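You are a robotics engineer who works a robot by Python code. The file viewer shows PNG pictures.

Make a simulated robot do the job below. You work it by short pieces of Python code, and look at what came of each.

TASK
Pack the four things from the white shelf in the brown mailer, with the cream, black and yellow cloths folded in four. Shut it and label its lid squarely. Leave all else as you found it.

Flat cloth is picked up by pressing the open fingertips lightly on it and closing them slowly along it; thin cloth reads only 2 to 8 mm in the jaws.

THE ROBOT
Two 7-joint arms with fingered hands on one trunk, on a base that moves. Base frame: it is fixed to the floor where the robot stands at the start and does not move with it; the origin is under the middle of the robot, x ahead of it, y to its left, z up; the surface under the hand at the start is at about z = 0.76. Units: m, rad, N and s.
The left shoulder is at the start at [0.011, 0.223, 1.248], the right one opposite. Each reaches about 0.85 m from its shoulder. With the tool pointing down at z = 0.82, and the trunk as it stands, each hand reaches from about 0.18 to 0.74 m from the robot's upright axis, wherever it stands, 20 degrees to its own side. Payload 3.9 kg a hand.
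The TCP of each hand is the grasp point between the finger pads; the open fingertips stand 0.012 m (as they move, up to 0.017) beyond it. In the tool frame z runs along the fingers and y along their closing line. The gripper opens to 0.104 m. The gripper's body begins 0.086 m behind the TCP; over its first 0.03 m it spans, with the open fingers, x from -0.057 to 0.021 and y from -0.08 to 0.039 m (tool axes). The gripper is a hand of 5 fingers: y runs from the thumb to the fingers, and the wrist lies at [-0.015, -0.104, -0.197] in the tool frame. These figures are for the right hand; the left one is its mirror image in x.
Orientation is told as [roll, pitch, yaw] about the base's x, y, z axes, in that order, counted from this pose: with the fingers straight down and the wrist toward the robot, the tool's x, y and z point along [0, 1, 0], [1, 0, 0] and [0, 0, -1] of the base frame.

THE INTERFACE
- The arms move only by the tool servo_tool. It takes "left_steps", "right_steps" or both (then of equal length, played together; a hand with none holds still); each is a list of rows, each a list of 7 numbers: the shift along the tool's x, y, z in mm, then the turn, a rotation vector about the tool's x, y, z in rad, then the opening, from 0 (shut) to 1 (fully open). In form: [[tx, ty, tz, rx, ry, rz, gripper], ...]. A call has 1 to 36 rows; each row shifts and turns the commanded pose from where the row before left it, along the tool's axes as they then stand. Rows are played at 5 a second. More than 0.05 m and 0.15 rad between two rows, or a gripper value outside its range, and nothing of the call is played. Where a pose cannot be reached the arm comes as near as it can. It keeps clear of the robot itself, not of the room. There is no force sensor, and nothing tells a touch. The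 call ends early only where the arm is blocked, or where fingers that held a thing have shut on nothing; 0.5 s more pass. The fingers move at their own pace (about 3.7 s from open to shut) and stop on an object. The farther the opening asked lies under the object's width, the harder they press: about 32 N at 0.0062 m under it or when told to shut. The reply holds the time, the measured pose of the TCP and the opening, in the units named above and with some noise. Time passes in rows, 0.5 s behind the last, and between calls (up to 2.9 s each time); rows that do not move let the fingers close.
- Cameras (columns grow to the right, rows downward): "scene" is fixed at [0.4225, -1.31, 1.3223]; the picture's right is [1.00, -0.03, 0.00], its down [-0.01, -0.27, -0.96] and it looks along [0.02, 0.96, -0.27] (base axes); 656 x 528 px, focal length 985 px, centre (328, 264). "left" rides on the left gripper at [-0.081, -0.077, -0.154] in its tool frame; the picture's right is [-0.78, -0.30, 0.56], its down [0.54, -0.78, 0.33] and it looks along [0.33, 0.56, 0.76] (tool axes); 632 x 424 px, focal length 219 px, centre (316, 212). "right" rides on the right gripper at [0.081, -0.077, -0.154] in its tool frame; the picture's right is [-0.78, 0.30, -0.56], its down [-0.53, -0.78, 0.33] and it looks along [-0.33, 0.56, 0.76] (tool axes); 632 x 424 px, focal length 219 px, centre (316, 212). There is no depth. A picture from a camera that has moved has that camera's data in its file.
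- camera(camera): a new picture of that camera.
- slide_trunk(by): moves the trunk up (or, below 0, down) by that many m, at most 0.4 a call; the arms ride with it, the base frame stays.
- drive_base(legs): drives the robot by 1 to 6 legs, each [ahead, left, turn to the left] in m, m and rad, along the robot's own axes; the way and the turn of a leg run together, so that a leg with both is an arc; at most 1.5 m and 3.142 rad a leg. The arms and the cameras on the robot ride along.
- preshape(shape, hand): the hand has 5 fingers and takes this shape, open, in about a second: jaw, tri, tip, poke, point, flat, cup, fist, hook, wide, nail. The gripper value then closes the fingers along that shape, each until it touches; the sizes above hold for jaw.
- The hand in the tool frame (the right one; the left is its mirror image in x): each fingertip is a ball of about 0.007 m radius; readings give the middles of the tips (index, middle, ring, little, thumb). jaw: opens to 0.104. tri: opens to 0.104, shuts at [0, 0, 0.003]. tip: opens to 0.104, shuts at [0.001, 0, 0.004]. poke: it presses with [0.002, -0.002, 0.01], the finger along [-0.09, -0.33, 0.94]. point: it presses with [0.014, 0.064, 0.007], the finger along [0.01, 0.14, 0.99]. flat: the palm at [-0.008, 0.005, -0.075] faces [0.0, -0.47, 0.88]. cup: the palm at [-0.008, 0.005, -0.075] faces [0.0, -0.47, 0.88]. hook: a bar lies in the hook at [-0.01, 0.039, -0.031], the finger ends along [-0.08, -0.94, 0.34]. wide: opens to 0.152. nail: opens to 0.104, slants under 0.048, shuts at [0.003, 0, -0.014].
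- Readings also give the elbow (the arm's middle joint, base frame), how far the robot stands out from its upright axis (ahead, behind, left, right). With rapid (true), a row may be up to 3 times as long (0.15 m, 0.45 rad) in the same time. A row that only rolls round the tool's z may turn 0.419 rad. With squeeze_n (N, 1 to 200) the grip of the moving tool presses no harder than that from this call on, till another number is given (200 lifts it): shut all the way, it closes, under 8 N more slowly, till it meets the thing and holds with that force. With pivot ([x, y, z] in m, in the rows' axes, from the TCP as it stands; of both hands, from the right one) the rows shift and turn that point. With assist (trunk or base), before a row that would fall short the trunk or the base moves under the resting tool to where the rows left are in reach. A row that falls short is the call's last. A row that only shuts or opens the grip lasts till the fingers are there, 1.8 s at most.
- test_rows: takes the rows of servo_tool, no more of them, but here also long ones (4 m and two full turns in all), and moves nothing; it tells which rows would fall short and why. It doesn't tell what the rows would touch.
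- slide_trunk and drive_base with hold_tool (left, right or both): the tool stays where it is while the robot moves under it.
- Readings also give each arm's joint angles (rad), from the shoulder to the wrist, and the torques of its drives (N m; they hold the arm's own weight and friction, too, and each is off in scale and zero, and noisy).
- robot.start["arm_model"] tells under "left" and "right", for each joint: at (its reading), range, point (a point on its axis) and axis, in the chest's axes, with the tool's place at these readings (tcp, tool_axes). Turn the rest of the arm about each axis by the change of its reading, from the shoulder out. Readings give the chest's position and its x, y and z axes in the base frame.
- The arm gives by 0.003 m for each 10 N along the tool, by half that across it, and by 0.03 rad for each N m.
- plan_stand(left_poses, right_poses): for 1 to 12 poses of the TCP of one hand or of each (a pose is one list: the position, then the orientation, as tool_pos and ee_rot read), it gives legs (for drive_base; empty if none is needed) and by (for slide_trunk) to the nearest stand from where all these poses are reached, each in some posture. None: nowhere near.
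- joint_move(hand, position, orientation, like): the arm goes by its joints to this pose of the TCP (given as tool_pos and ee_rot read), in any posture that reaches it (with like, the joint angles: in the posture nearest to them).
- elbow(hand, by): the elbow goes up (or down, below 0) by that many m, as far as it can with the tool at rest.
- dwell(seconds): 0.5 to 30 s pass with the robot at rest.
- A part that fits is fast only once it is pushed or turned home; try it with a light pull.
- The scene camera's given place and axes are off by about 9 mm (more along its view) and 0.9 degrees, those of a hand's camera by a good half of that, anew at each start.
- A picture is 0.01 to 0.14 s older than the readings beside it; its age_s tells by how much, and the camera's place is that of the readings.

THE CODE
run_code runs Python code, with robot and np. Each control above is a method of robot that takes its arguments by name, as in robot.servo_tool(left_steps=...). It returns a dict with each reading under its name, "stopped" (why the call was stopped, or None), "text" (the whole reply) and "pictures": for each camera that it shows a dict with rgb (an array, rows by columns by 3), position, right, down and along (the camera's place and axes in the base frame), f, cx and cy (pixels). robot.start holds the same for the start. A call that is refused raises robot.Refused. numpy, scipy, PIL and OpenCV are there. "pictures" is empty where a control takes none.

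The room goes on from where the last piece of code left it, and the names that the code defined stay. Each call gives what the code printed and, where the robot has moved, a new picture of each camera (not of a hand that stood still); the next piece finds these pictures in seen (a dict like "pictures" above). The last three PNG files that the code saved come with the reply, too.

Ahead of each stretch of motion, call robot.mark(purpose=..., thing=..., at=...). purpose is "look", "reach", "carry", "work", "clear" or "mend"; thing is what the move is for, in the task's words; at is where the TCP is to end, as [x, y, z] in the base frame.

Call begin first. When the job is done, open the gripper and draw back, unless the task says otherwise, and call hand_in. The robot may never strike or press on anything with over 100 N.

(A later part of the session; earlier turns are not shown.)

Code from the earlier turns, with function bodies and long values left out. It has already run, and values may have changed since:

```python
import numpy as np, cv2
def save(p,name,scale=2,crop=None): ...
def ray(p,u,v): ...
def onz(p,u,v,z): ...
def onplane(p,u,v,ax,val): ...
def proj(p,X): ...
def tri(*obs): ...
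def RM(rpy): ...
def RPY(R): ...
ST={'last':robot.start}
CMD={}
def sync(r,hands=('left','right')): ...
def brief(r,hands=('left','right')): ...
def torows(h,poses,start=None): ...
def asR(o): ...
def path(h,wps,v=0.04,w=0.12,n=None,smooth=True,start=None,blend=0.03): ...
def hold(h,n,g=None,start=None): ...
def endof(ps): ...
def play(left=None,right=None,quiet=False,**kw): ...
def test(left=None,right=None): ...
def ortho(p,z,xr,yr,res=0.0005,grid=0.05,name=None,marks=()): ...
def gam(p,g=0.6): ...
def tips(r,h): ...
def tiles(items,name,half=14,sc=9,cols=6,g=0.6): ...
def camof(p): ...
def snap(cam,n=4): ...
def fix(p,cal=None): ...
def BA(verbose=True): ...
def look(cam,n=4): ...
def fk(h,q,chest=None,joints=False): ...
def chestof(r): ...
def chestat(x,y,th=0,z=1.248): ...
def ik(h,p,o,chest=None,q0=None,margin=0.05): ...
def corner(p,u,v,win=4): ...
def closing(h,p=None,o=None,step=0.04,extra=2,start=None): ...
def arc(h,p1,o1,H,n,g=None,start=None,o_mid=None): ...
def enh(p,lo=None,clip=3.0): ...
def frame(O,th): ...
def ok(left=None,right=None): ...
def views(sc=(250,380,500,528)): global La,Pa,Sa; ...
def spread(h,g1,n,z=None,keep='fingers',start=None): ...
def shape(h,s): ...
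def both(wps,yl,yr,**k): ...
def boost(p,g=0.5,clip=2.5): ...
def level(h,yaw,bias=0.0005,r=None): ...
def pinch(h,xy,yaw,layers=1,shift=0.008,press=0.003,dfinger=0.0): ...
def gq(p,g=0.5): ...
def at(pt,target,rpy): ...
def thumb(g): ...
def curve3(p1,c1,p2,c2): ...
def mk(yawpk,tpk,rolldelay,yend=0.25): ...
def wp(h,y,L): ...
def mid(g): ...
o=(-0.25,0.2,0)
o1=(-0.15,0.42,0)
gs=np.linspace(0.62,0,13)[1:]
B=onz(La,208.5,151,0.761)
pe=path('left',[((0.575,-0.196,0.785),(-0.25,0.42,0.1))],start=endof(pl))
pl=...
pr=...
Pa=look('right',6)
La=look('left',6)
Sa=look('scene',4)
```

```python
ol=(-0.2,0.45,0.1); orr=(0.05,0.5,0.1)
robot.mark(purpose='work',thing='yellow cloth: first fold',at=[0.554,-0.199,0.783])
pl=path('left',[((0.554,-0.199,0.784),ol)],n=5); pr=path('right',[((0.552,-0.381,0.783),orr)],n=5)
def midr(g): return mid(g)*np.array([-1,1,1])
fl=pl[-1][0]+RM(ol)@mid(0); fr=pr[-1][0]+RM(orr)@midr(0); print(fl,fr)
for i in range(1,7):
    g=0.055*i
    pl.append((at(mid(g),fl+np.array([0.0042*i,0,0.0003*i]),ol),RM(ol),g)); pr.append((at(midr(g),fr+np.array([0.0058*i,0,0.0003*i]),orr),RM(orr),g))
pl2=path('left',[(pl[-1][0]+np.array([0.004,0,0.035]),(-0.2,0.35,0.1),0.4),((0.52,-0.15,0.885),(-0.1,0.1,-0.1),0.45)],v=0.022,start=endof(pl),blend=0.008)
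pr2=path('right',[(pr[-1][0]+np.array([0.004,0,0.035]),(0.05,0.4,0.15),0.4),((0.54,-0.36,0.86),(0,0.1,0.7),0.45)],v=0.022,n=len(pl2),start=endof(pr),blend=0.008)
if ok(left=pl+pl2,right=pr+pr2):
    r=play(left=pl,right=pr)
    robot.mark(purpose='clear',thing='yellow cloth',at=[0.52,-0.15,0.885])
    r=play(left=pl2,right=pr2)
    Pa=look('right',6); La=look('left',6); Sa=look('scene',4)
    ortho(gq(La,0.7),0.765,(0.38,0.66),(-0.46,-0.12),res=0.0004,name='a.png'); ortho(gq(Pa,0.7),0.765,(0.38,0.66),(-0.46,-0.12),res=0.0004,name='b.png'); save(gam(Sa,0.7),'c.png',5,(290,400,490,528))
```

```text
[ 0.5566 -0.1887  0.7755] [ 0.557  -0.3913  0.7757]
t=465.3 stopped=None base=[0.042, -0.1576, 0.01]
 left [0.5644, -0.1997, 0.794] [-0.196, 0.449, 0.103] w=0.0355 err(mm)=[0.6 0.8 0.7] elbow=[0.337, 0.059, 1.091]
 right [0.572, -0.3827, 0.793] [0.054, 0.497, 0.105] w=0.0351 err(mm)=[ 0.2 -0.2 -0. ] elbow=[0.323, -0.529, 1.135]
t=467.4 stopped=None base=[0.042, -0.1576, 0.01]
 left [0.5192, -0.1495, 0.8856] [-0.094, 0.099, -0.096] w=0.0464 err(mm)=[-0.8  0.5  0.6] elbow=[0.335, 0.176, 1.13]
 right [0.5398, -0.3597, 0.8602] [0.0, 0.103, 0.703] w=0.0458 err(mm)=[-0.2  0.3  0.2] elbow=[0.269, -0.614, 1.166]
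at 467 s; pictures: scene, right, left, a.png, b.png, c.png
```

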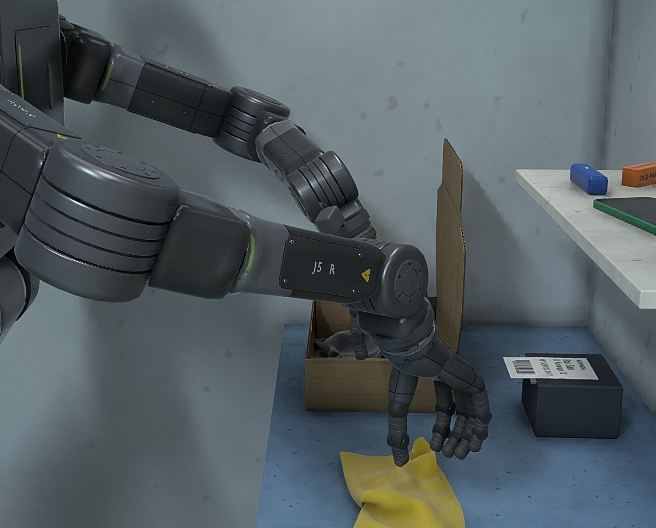

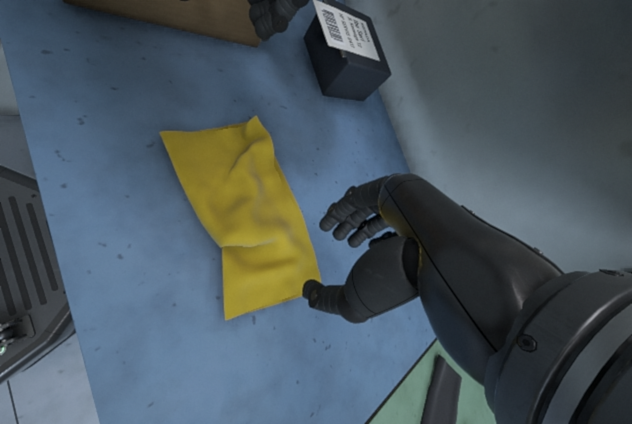

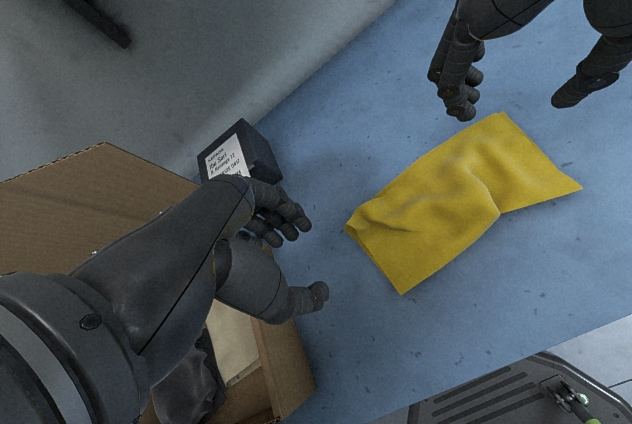

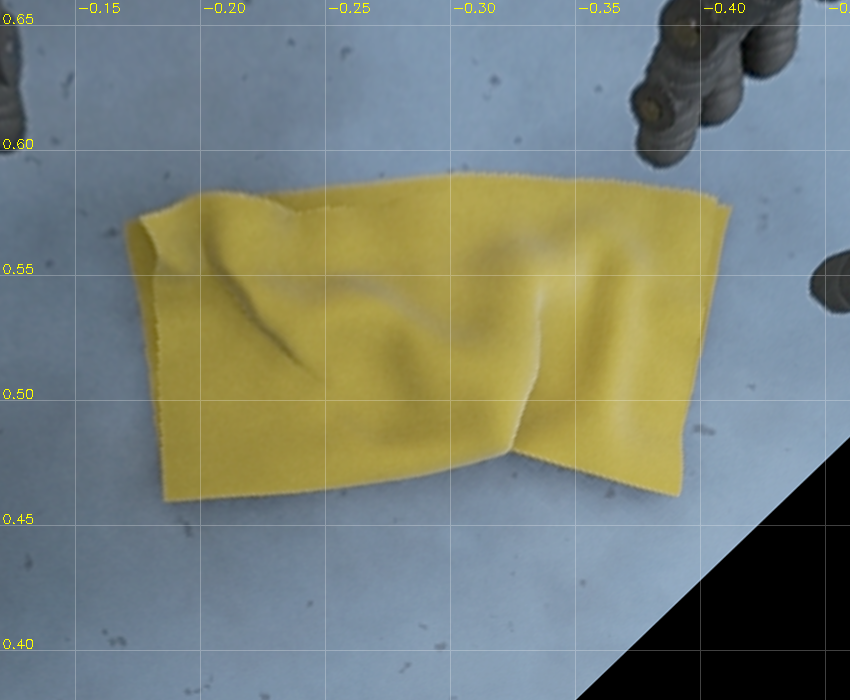

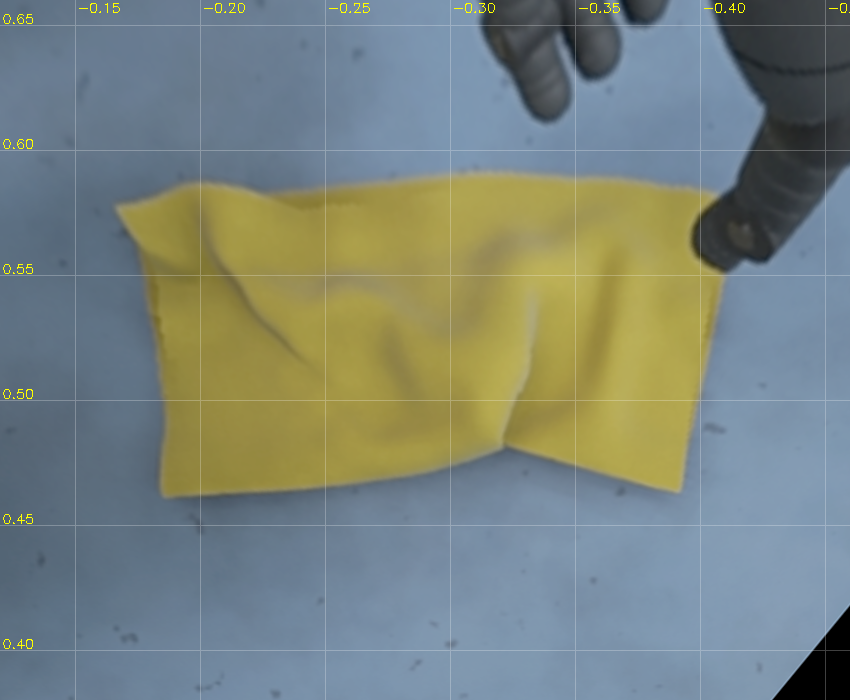

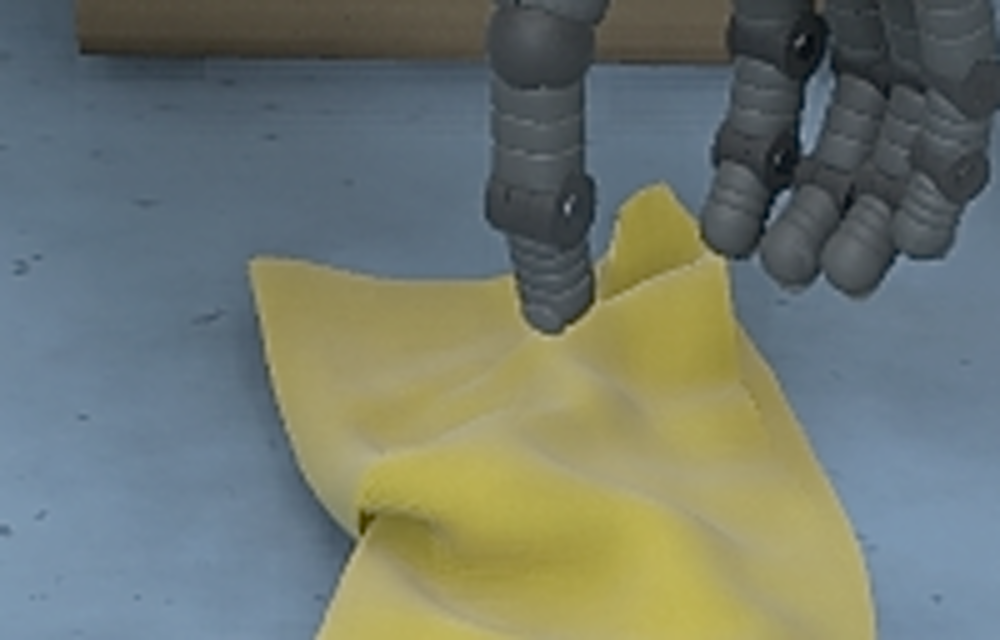

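```python
robot.mark(purpose='reach',thing='yellow cloth: middle, for the second fold',at=[0.552,-0.296,0.82])
pl=path('left',[((0.468,-0.296,0.825),(0,-0.02,-1.5),0.46)],w=0.125)
pr=path('right',[((0.47,-0.46,0.875),(0,0,0.9),0.6),((0.44,-0.50,0.885),(0,0,1.0),0.8)],n=len(pl)-3)
for h,ps in (('left',pl),('right',pr)):
    q=None
    for p,R,g in ps: q,e,a,el=ik(h,p,R,q0=q)
    print(h,el.round(3),e,q.round(2))
if ok(left=pl,right=pr):
    r=play(left=pl,right=pr)
    r=robot.drive_base(legs=[[0.085,0,0]]); ST['last']=r; sync(r); brief(r); print(r['stands out'],r['left_joint angles'])
    Pa=look('right',6); La=look('left',6)
    ortho(gq(Pa,0.7),0.765,(0.38,0.66),(-0.46,-0.12),res=0.0004,name='b.png',marks=[(0.552,-0.296)])
```

```text
left [0.35  0.074 1.112] 0.0 [ 1.16  0.08 -1.69  1.2   1.54 -0.67 -0.5 ]
right [ 0.138 -0.697  1.204] 0.0 [ 1.1   1.35 -1.53  1.75  1.91 -0.67 -0.9 ]
t=470.5 stopped=None base=[0.042, -0.1576, 0.01]
 left [0.4673, -0.2959, 0.8252] [0.0, -0.014, -1.494] w=0.0481 err(mm)=[-0.7  0.1  0.2] elbow=[0.352, 0.074, 1.121]
 right [0.4395, -0.5005, 0.8856] [-0.003, 0.002, 0.998] w=0.0817 err(mm)=[-0.5 -0.5  0.6] elbow=[0.135, -0.696, 1.206]
t=472.3 stopped=None base=[0.1272, -0.1579, 0.008]
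 left [0.5536, -0.2947, 0.8254] [0.0, -0.016, -1.492] w=0.0481 err(mm)=[0. 0. 0.] elbow=[0.438, 0.075, 1.121]
 right [0.526, -0.4991, 0.8858] [0.0, 0.002, 1.0] w=0.0817 err(mm)=[0. 0. 0.] elbow=[0.222, -0.695, 1.206]
[0.49, 0.32, 0.3, 0.6] [1.192, 0.082, -1.744, 1.211, 1.571, -0.635, -0.476]
at 472 s; pictures: scene, right, left, b.png
```

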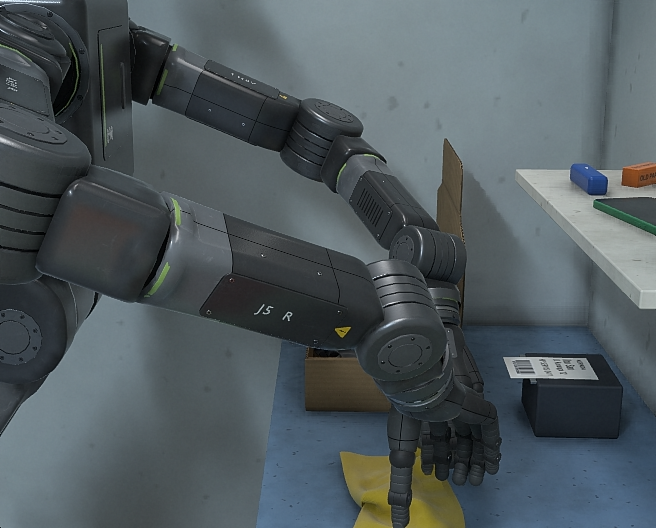

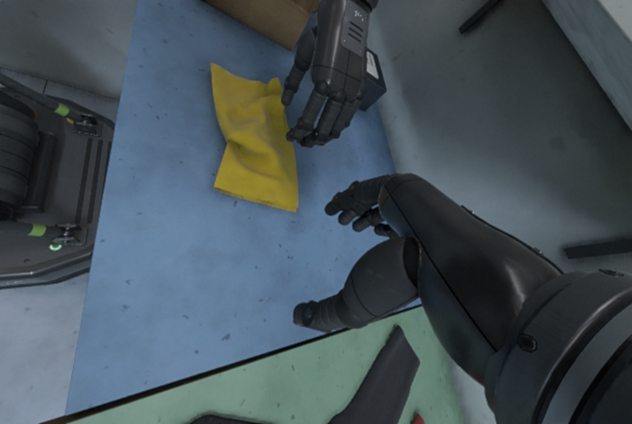

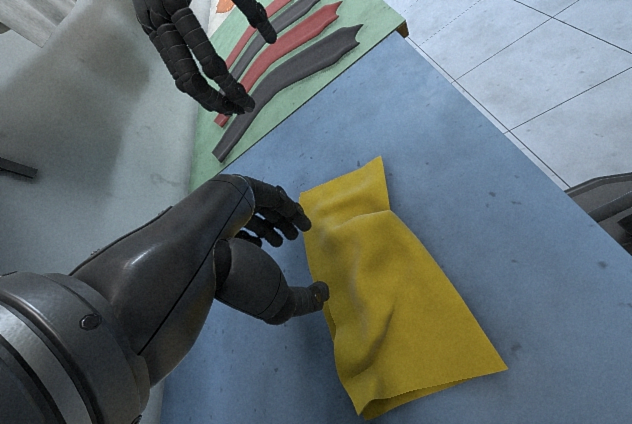

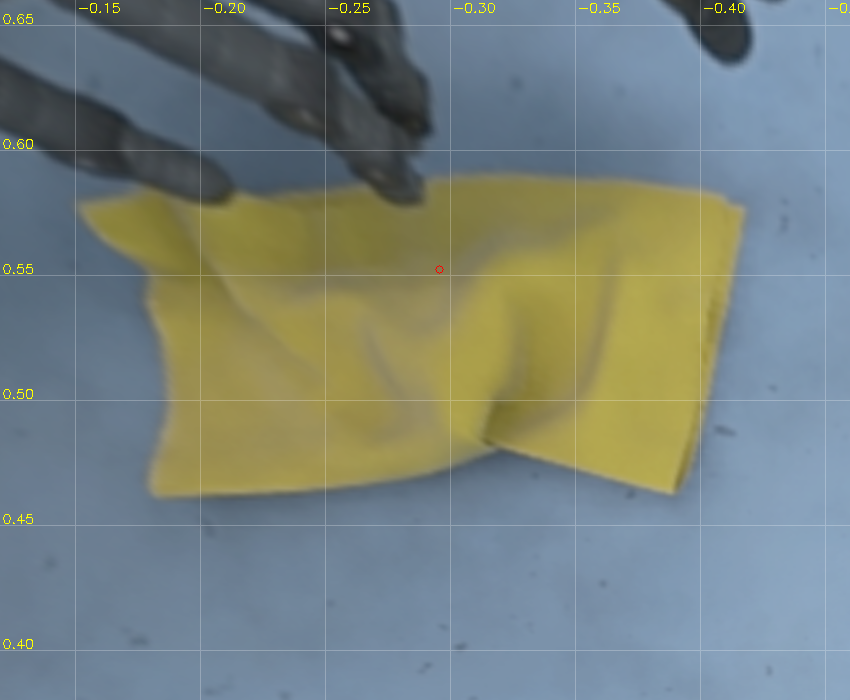

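```python
robot.mark(purpose='work',thing='yellow cloth: second fold, pinch the middle',at=[0.551,-0.294,0.77])
pl=path('left',[((0.551,-0.294,0.79),(0,-0.025,-1.47),0.46)],n=2,blend=0)
c0=CMD['left']; CMD['left']=endof(pl); pp=pinch('left',(0.551,-0.294),-1.47,layers=2,shift=0.0,press=0.004); CMD['left']=c0
r=play(left=pl+pp); print(r['left_fingertips'])
La=look('left',6); save(gam(La,0.7),'a.png',5,(230,150,470,390)); Pa=look('right',6); save(gam(Pa,0.7),'b.png',7,(190,50,330,220))
```

```text
left pitch -0.027 z 0.7691
t=480.3 stopped=None base=[0.127, -0.1579, 0.008]
 left [0.5502, -0.2955, 0.7722] [-0.002, -0.035, -1.473] w=0.0042 err(mm)=[-0.8 -1.5  3.1] elbow=[0.42, 0.063, 1.085]
[[-0.0045, 0.0108, 0.0042], [0.0138, 0.0102, 0.0031], [0.0276, 0.0047, 0.0004], [0.0432, 0.007, -0.0124], [0.0027, 0.0026, -0.0016]]
at 481 s; pictures: scene, left, a.png, b.png
```

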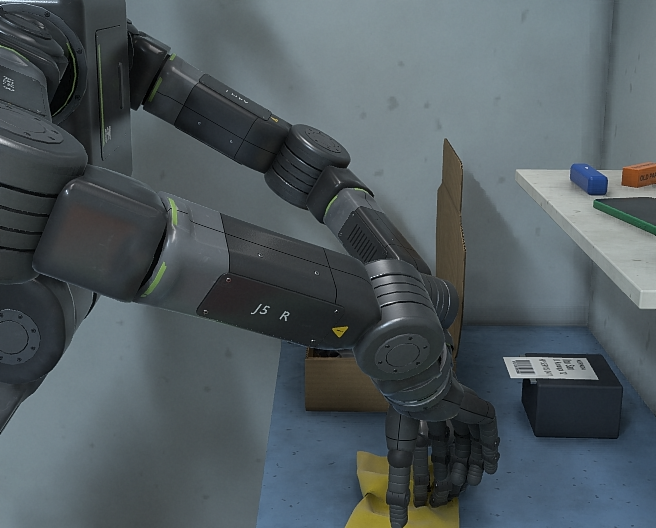

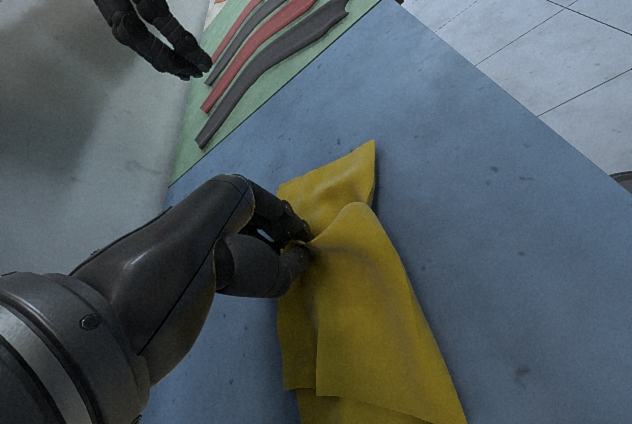

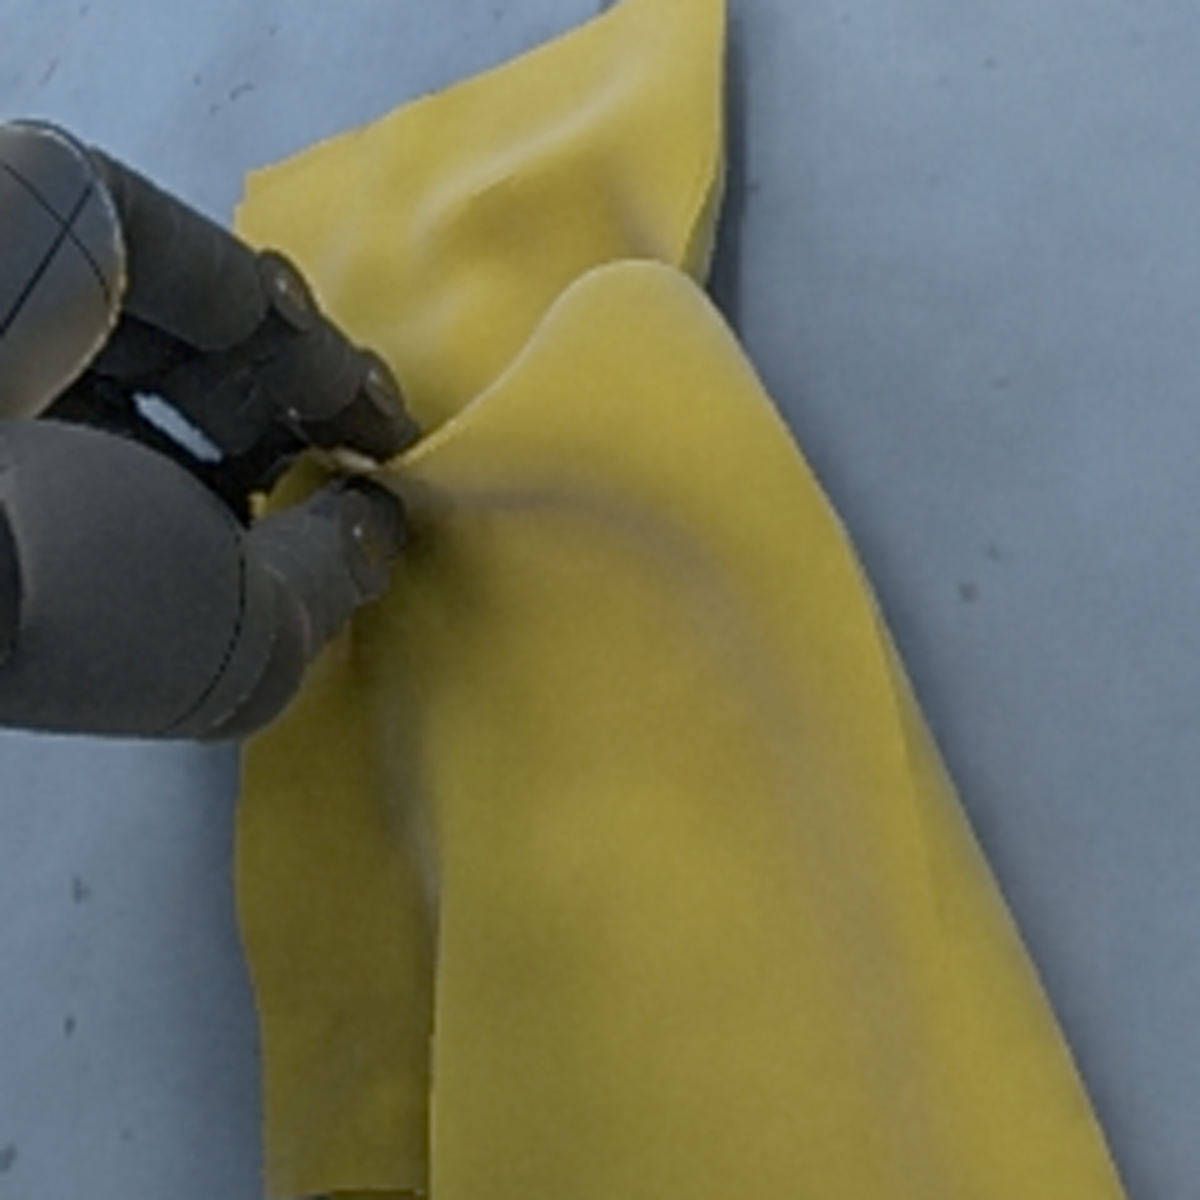

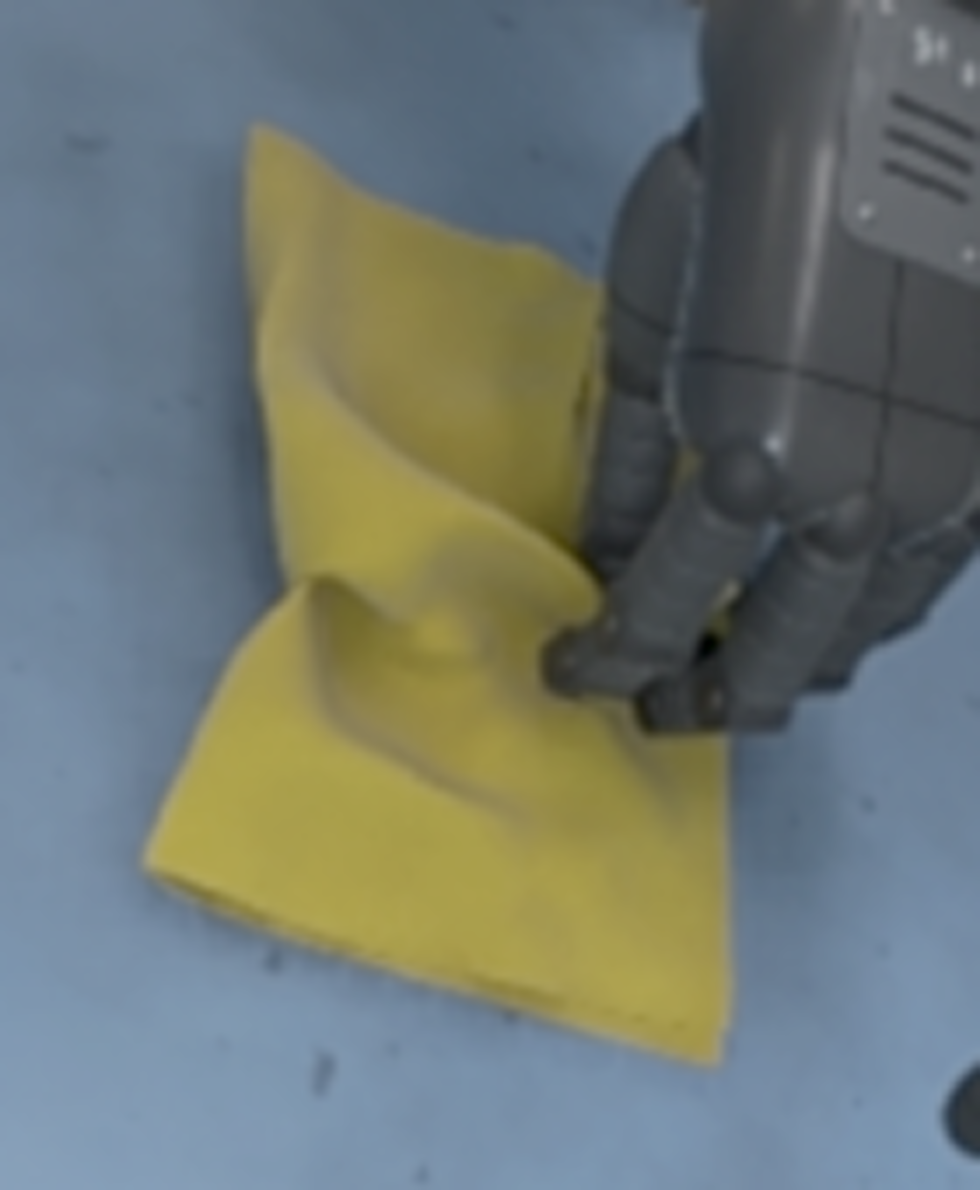

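```python
print('before',[onz(Pa,190+u/7,50+v/7,0.762).round(3) for u,v in [(718,1062),(145,865),(255,125)]])
robot.mark(purpose='work',thing='yellow cloth: second fold, lift by the middle',at=[0.549,-0.294,0.815])
ps=path('left',[((0.549,-0.294,0.815),(0,0,-1.49))],v=0.008,blend=0)
r=play(left=ps)
La=look('left',6); save(gam(La,0.7),'a.png',5,(210,160,470,424)); Pa=look('right',6); save(gam(Pa,0.7),'b.png',7,(190,50,330,220))
```

```text
before [array([ 0.575, -0.4  ,  0.762]), array([ 0.459, -0.369,  0.762]), array([ 0.485, -0.175,  0.762])]
t=482.6 stopped=None base=[0.127, -0.1579, 0.008]
 left [0.5489, -0.2935, 0.8155] [-0.002, 0.005, -1.489] w=0.0042 err(mm)=[-0.1  0.5  0.5] elbow=[0.436, 0.072, 1.118]
at 483 s; pictures: scene, left, a.png, b.png
```

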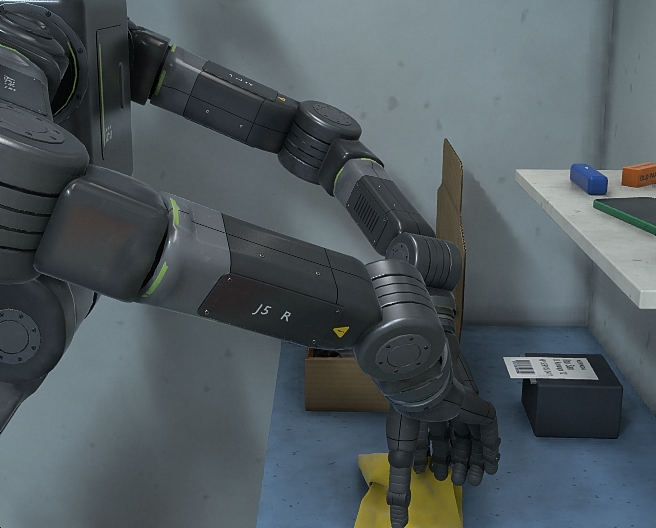

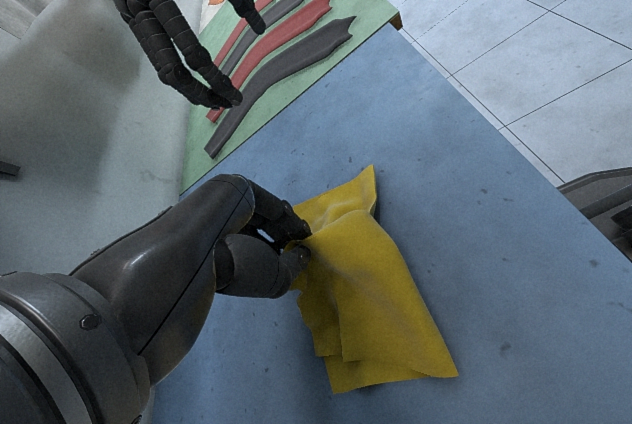

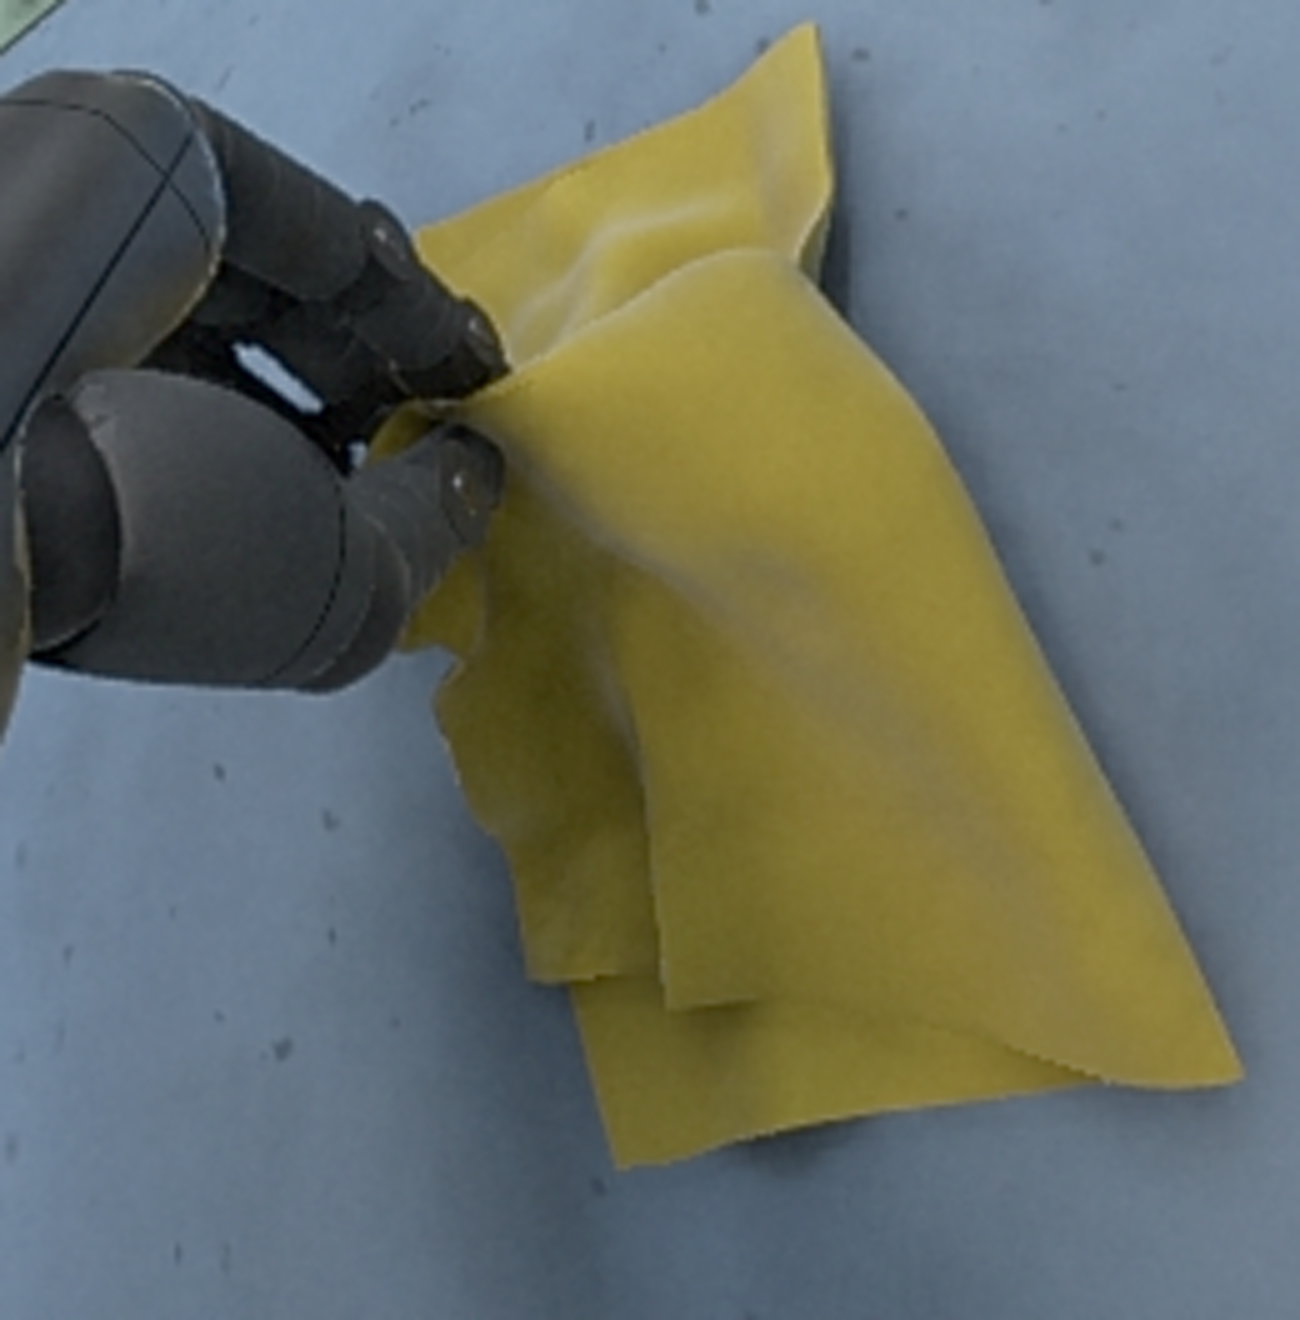

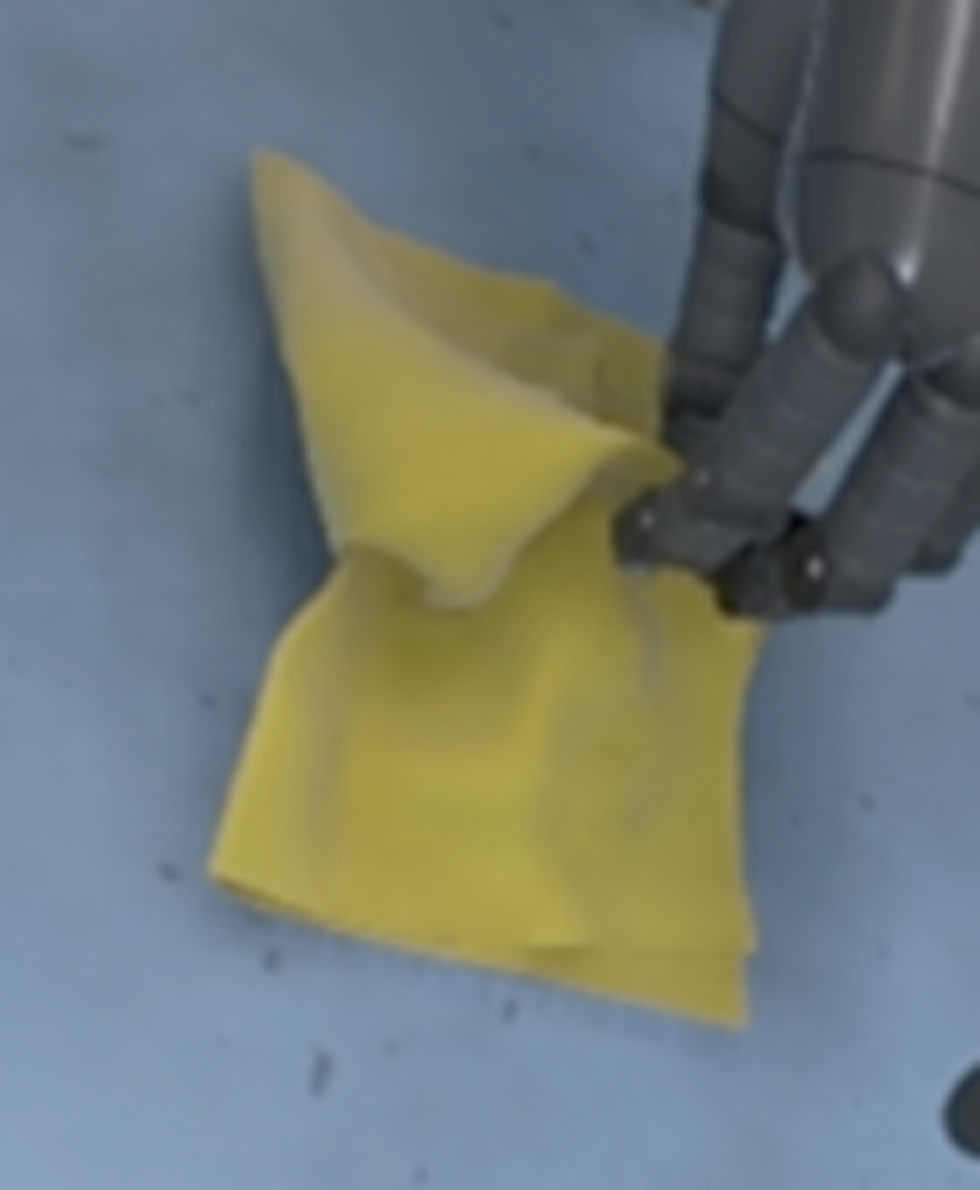

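```python
print(onz(La,333.6,393.6,0.761).round(4),onz(Pa,190+745/7,50+1028/7,0.761).round(4))
Sa=look('scene',6); save(gam(Sa,0.6),'a.png',9,(400,430,500,528))
save(gam(La,0.5),'b.png',14,(265,225,345,330))
```

```text
[ 0.5889 -0.1877  0.761 ] [ 0.5841 -0.3904  0.761 ]
at 483 s; pictures: a.png, b.png
```

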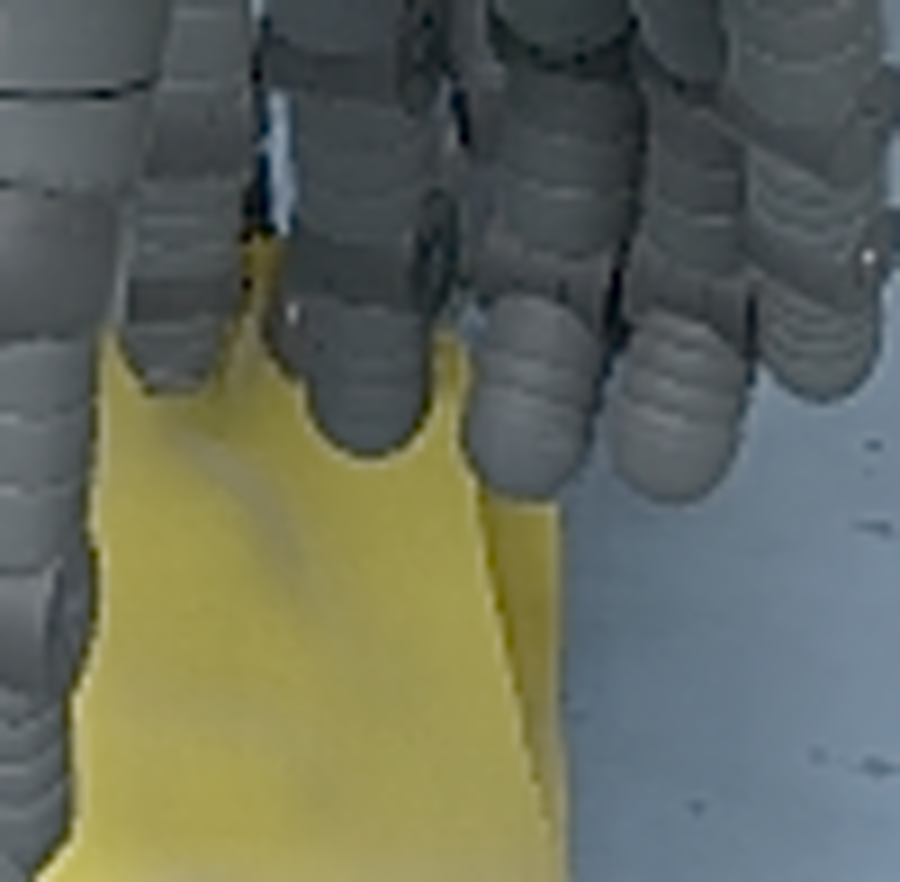

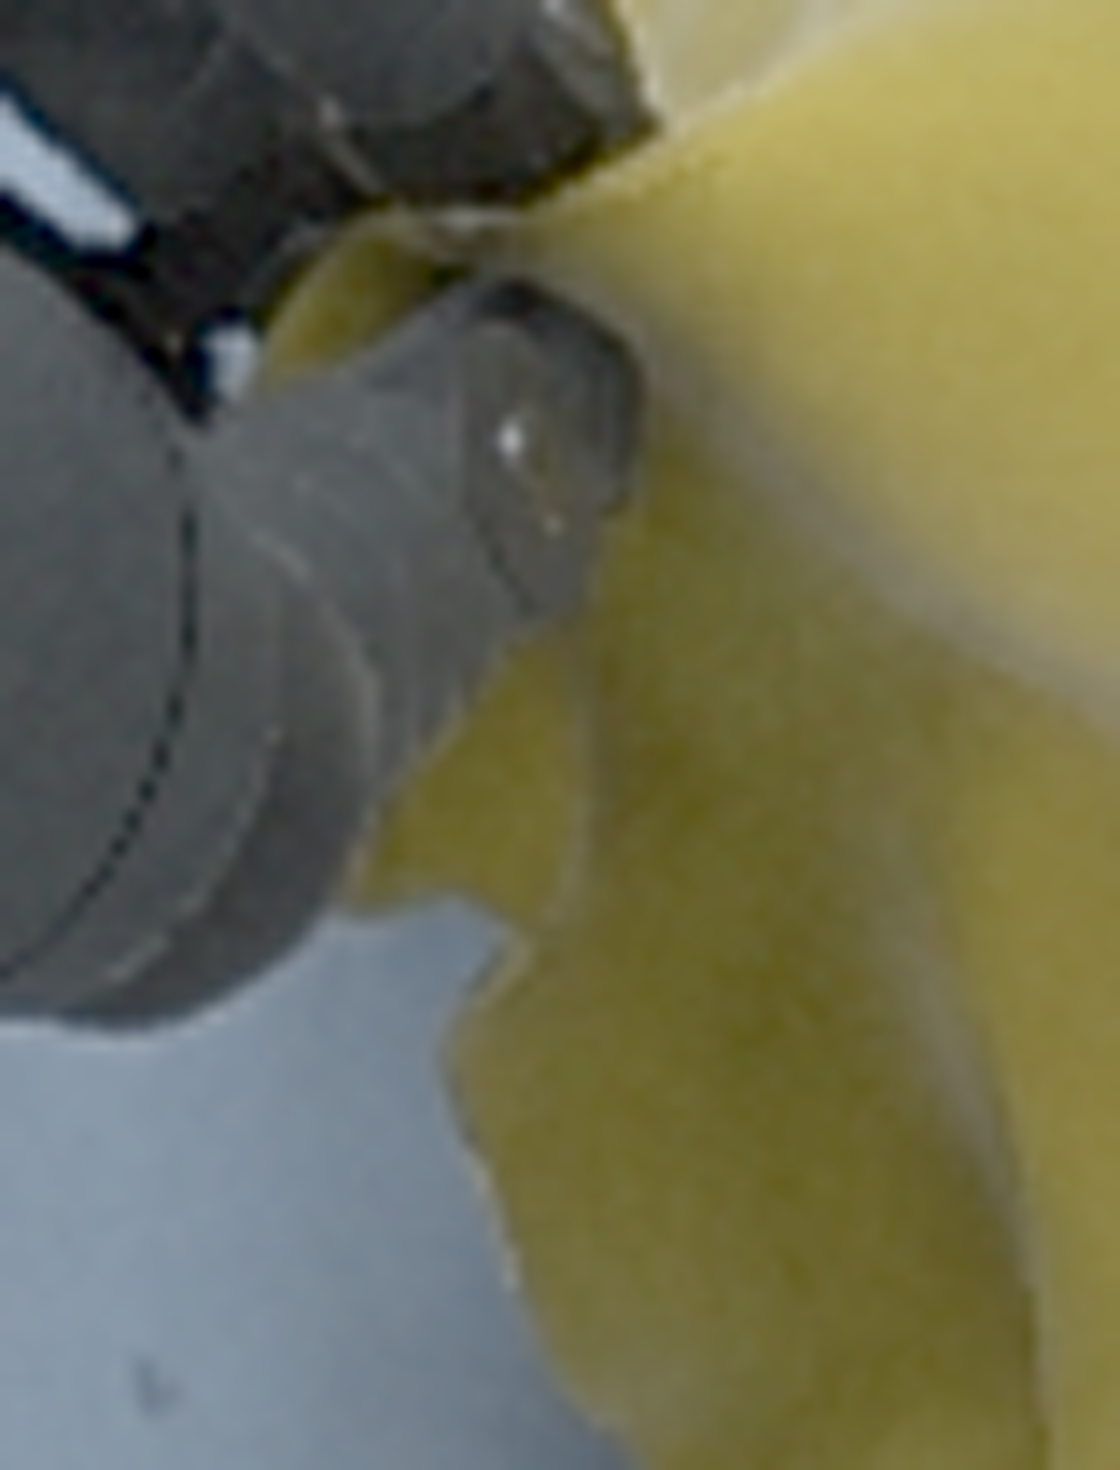

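```python
robot.mark(purpose='work',thing='yellow cloth: second fold, lift by the middle',at=[0.547,-0.292,0.852])
ps=path('left',[((0.547,-0.292,0.852),(0,0,-1.5))],v=0.009,blend=0)
r=play(left=ps)
La=look('left',6); save(gam(La,0.7),'a.png',5,(210,160,470,424)); Pa=look('right',6); save(gam(Pa,0.7),'b.png',7,(190,50,330,220))
```

```text
t=484.4 stopped=None base=[0.127, -0.1579, 0.008]
 left [0.5472, -0.2924, 0.8519] [-0.002, 0.005, -1.497] w=0.0042 err(mm)=[ 0.2 -0.4 -0.1] elbow=[0.443, 0.083, 1.138]
at 484 s; pictures: scene, left, a.png, b.png
```

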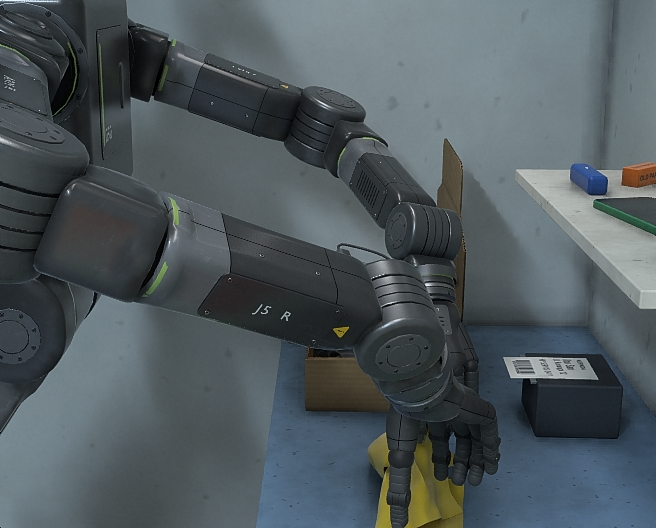

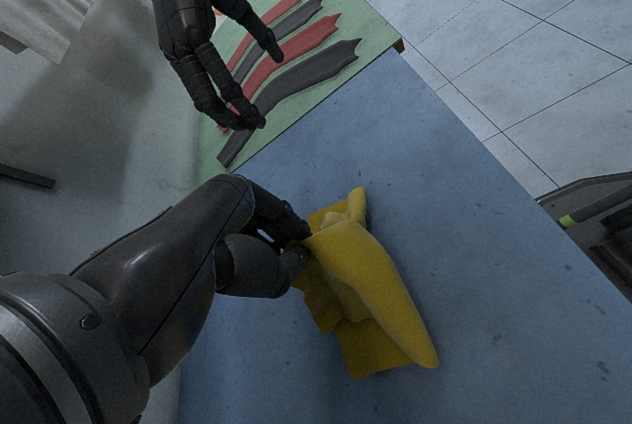

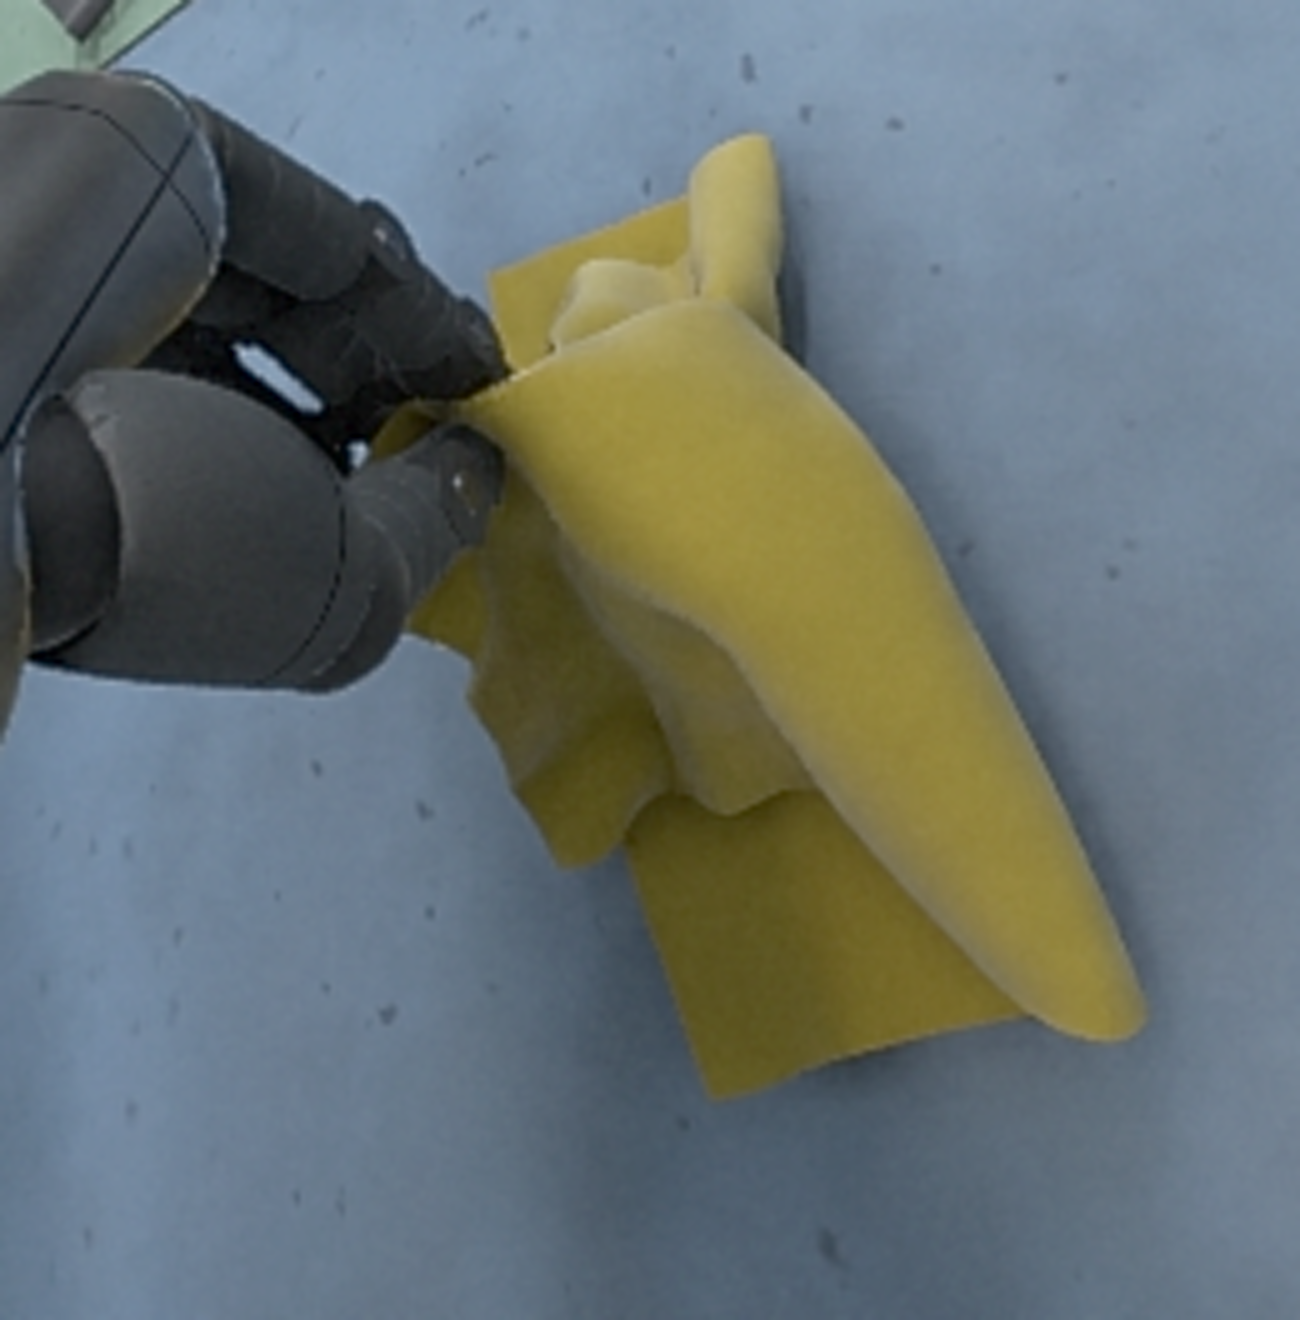

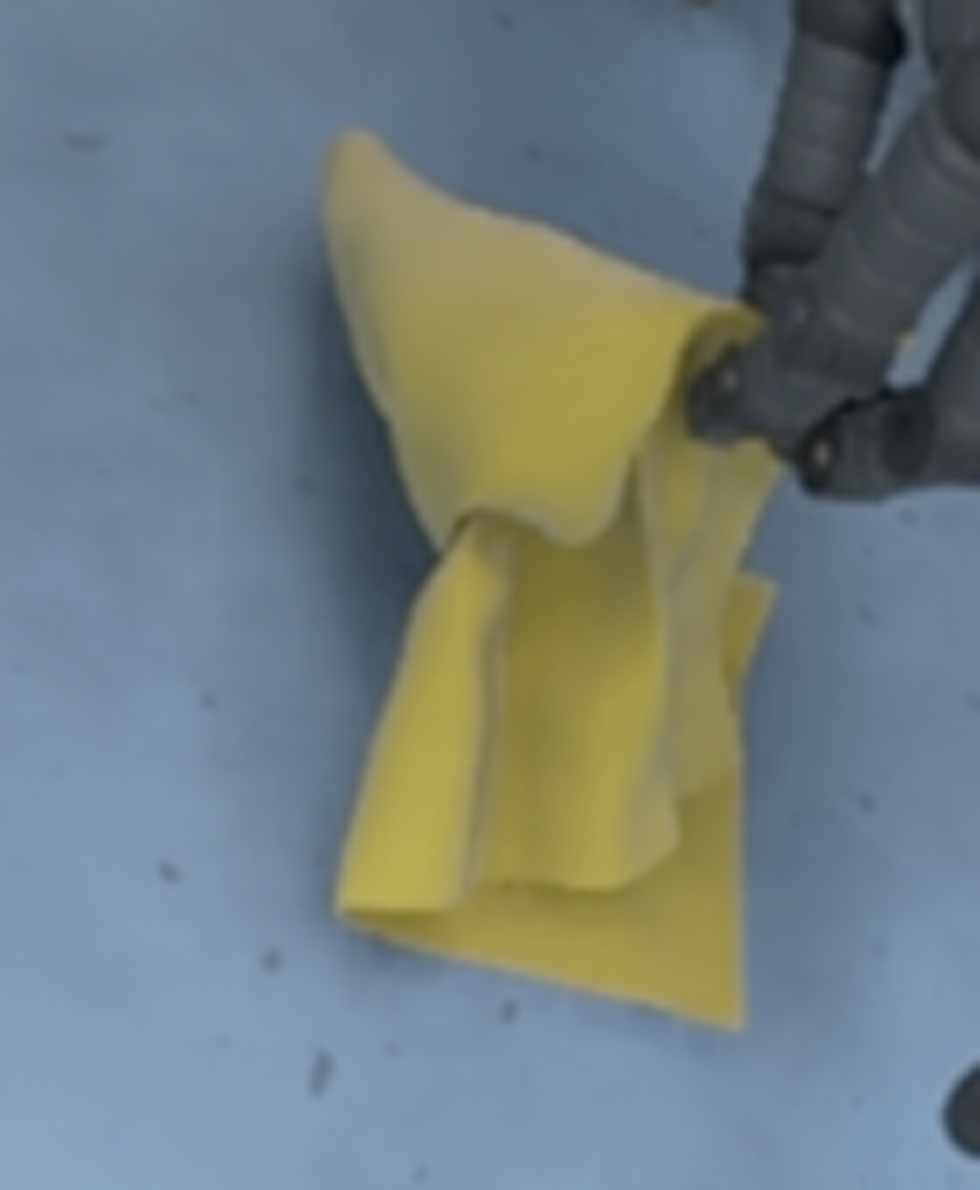

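```python
Sa=look('scene',6); save(gam(Sa,0.6),'a.png',9,(400,420,500,528)); save(gam(Pa,0.6),'b.png',16,(270,105,320,165))
o_,d_=ray(Pa,300.8,133.3)
for z in (0.762,0.77,0.78,0.79): X=onz(Pa,300.8,133.3,z); print(X.round(3),proj(Sa,X).round(1),proj(La,X).round(1))
print(onz(Pa,295,150,0.761).round(3), onz(La,210+630/5,160+840/5,0.761).round(3),onz(La,210+712/5,160+1100/5,0.761).round(3))
```

```text
[ 0.612 -0.263  0.762] [470.4 487.4] [314.2 310.6]
[ 0.606 -0.27   0.77 ] [466.7 484.3] [312.9 302.7]
[ 0.598 -0.279  0.78 ] [462.  480.4] [311.2 292.4]
[ 0.591 -0.289  0.79 ] [457.2 476.4] [309.4 281.7]
[ 0.594 -0.302  0.761] [ 0.589 -0.237  0.761] [ 0.586 -0.189  0.761]
at 484 s; pictures: a.png, b.png
```

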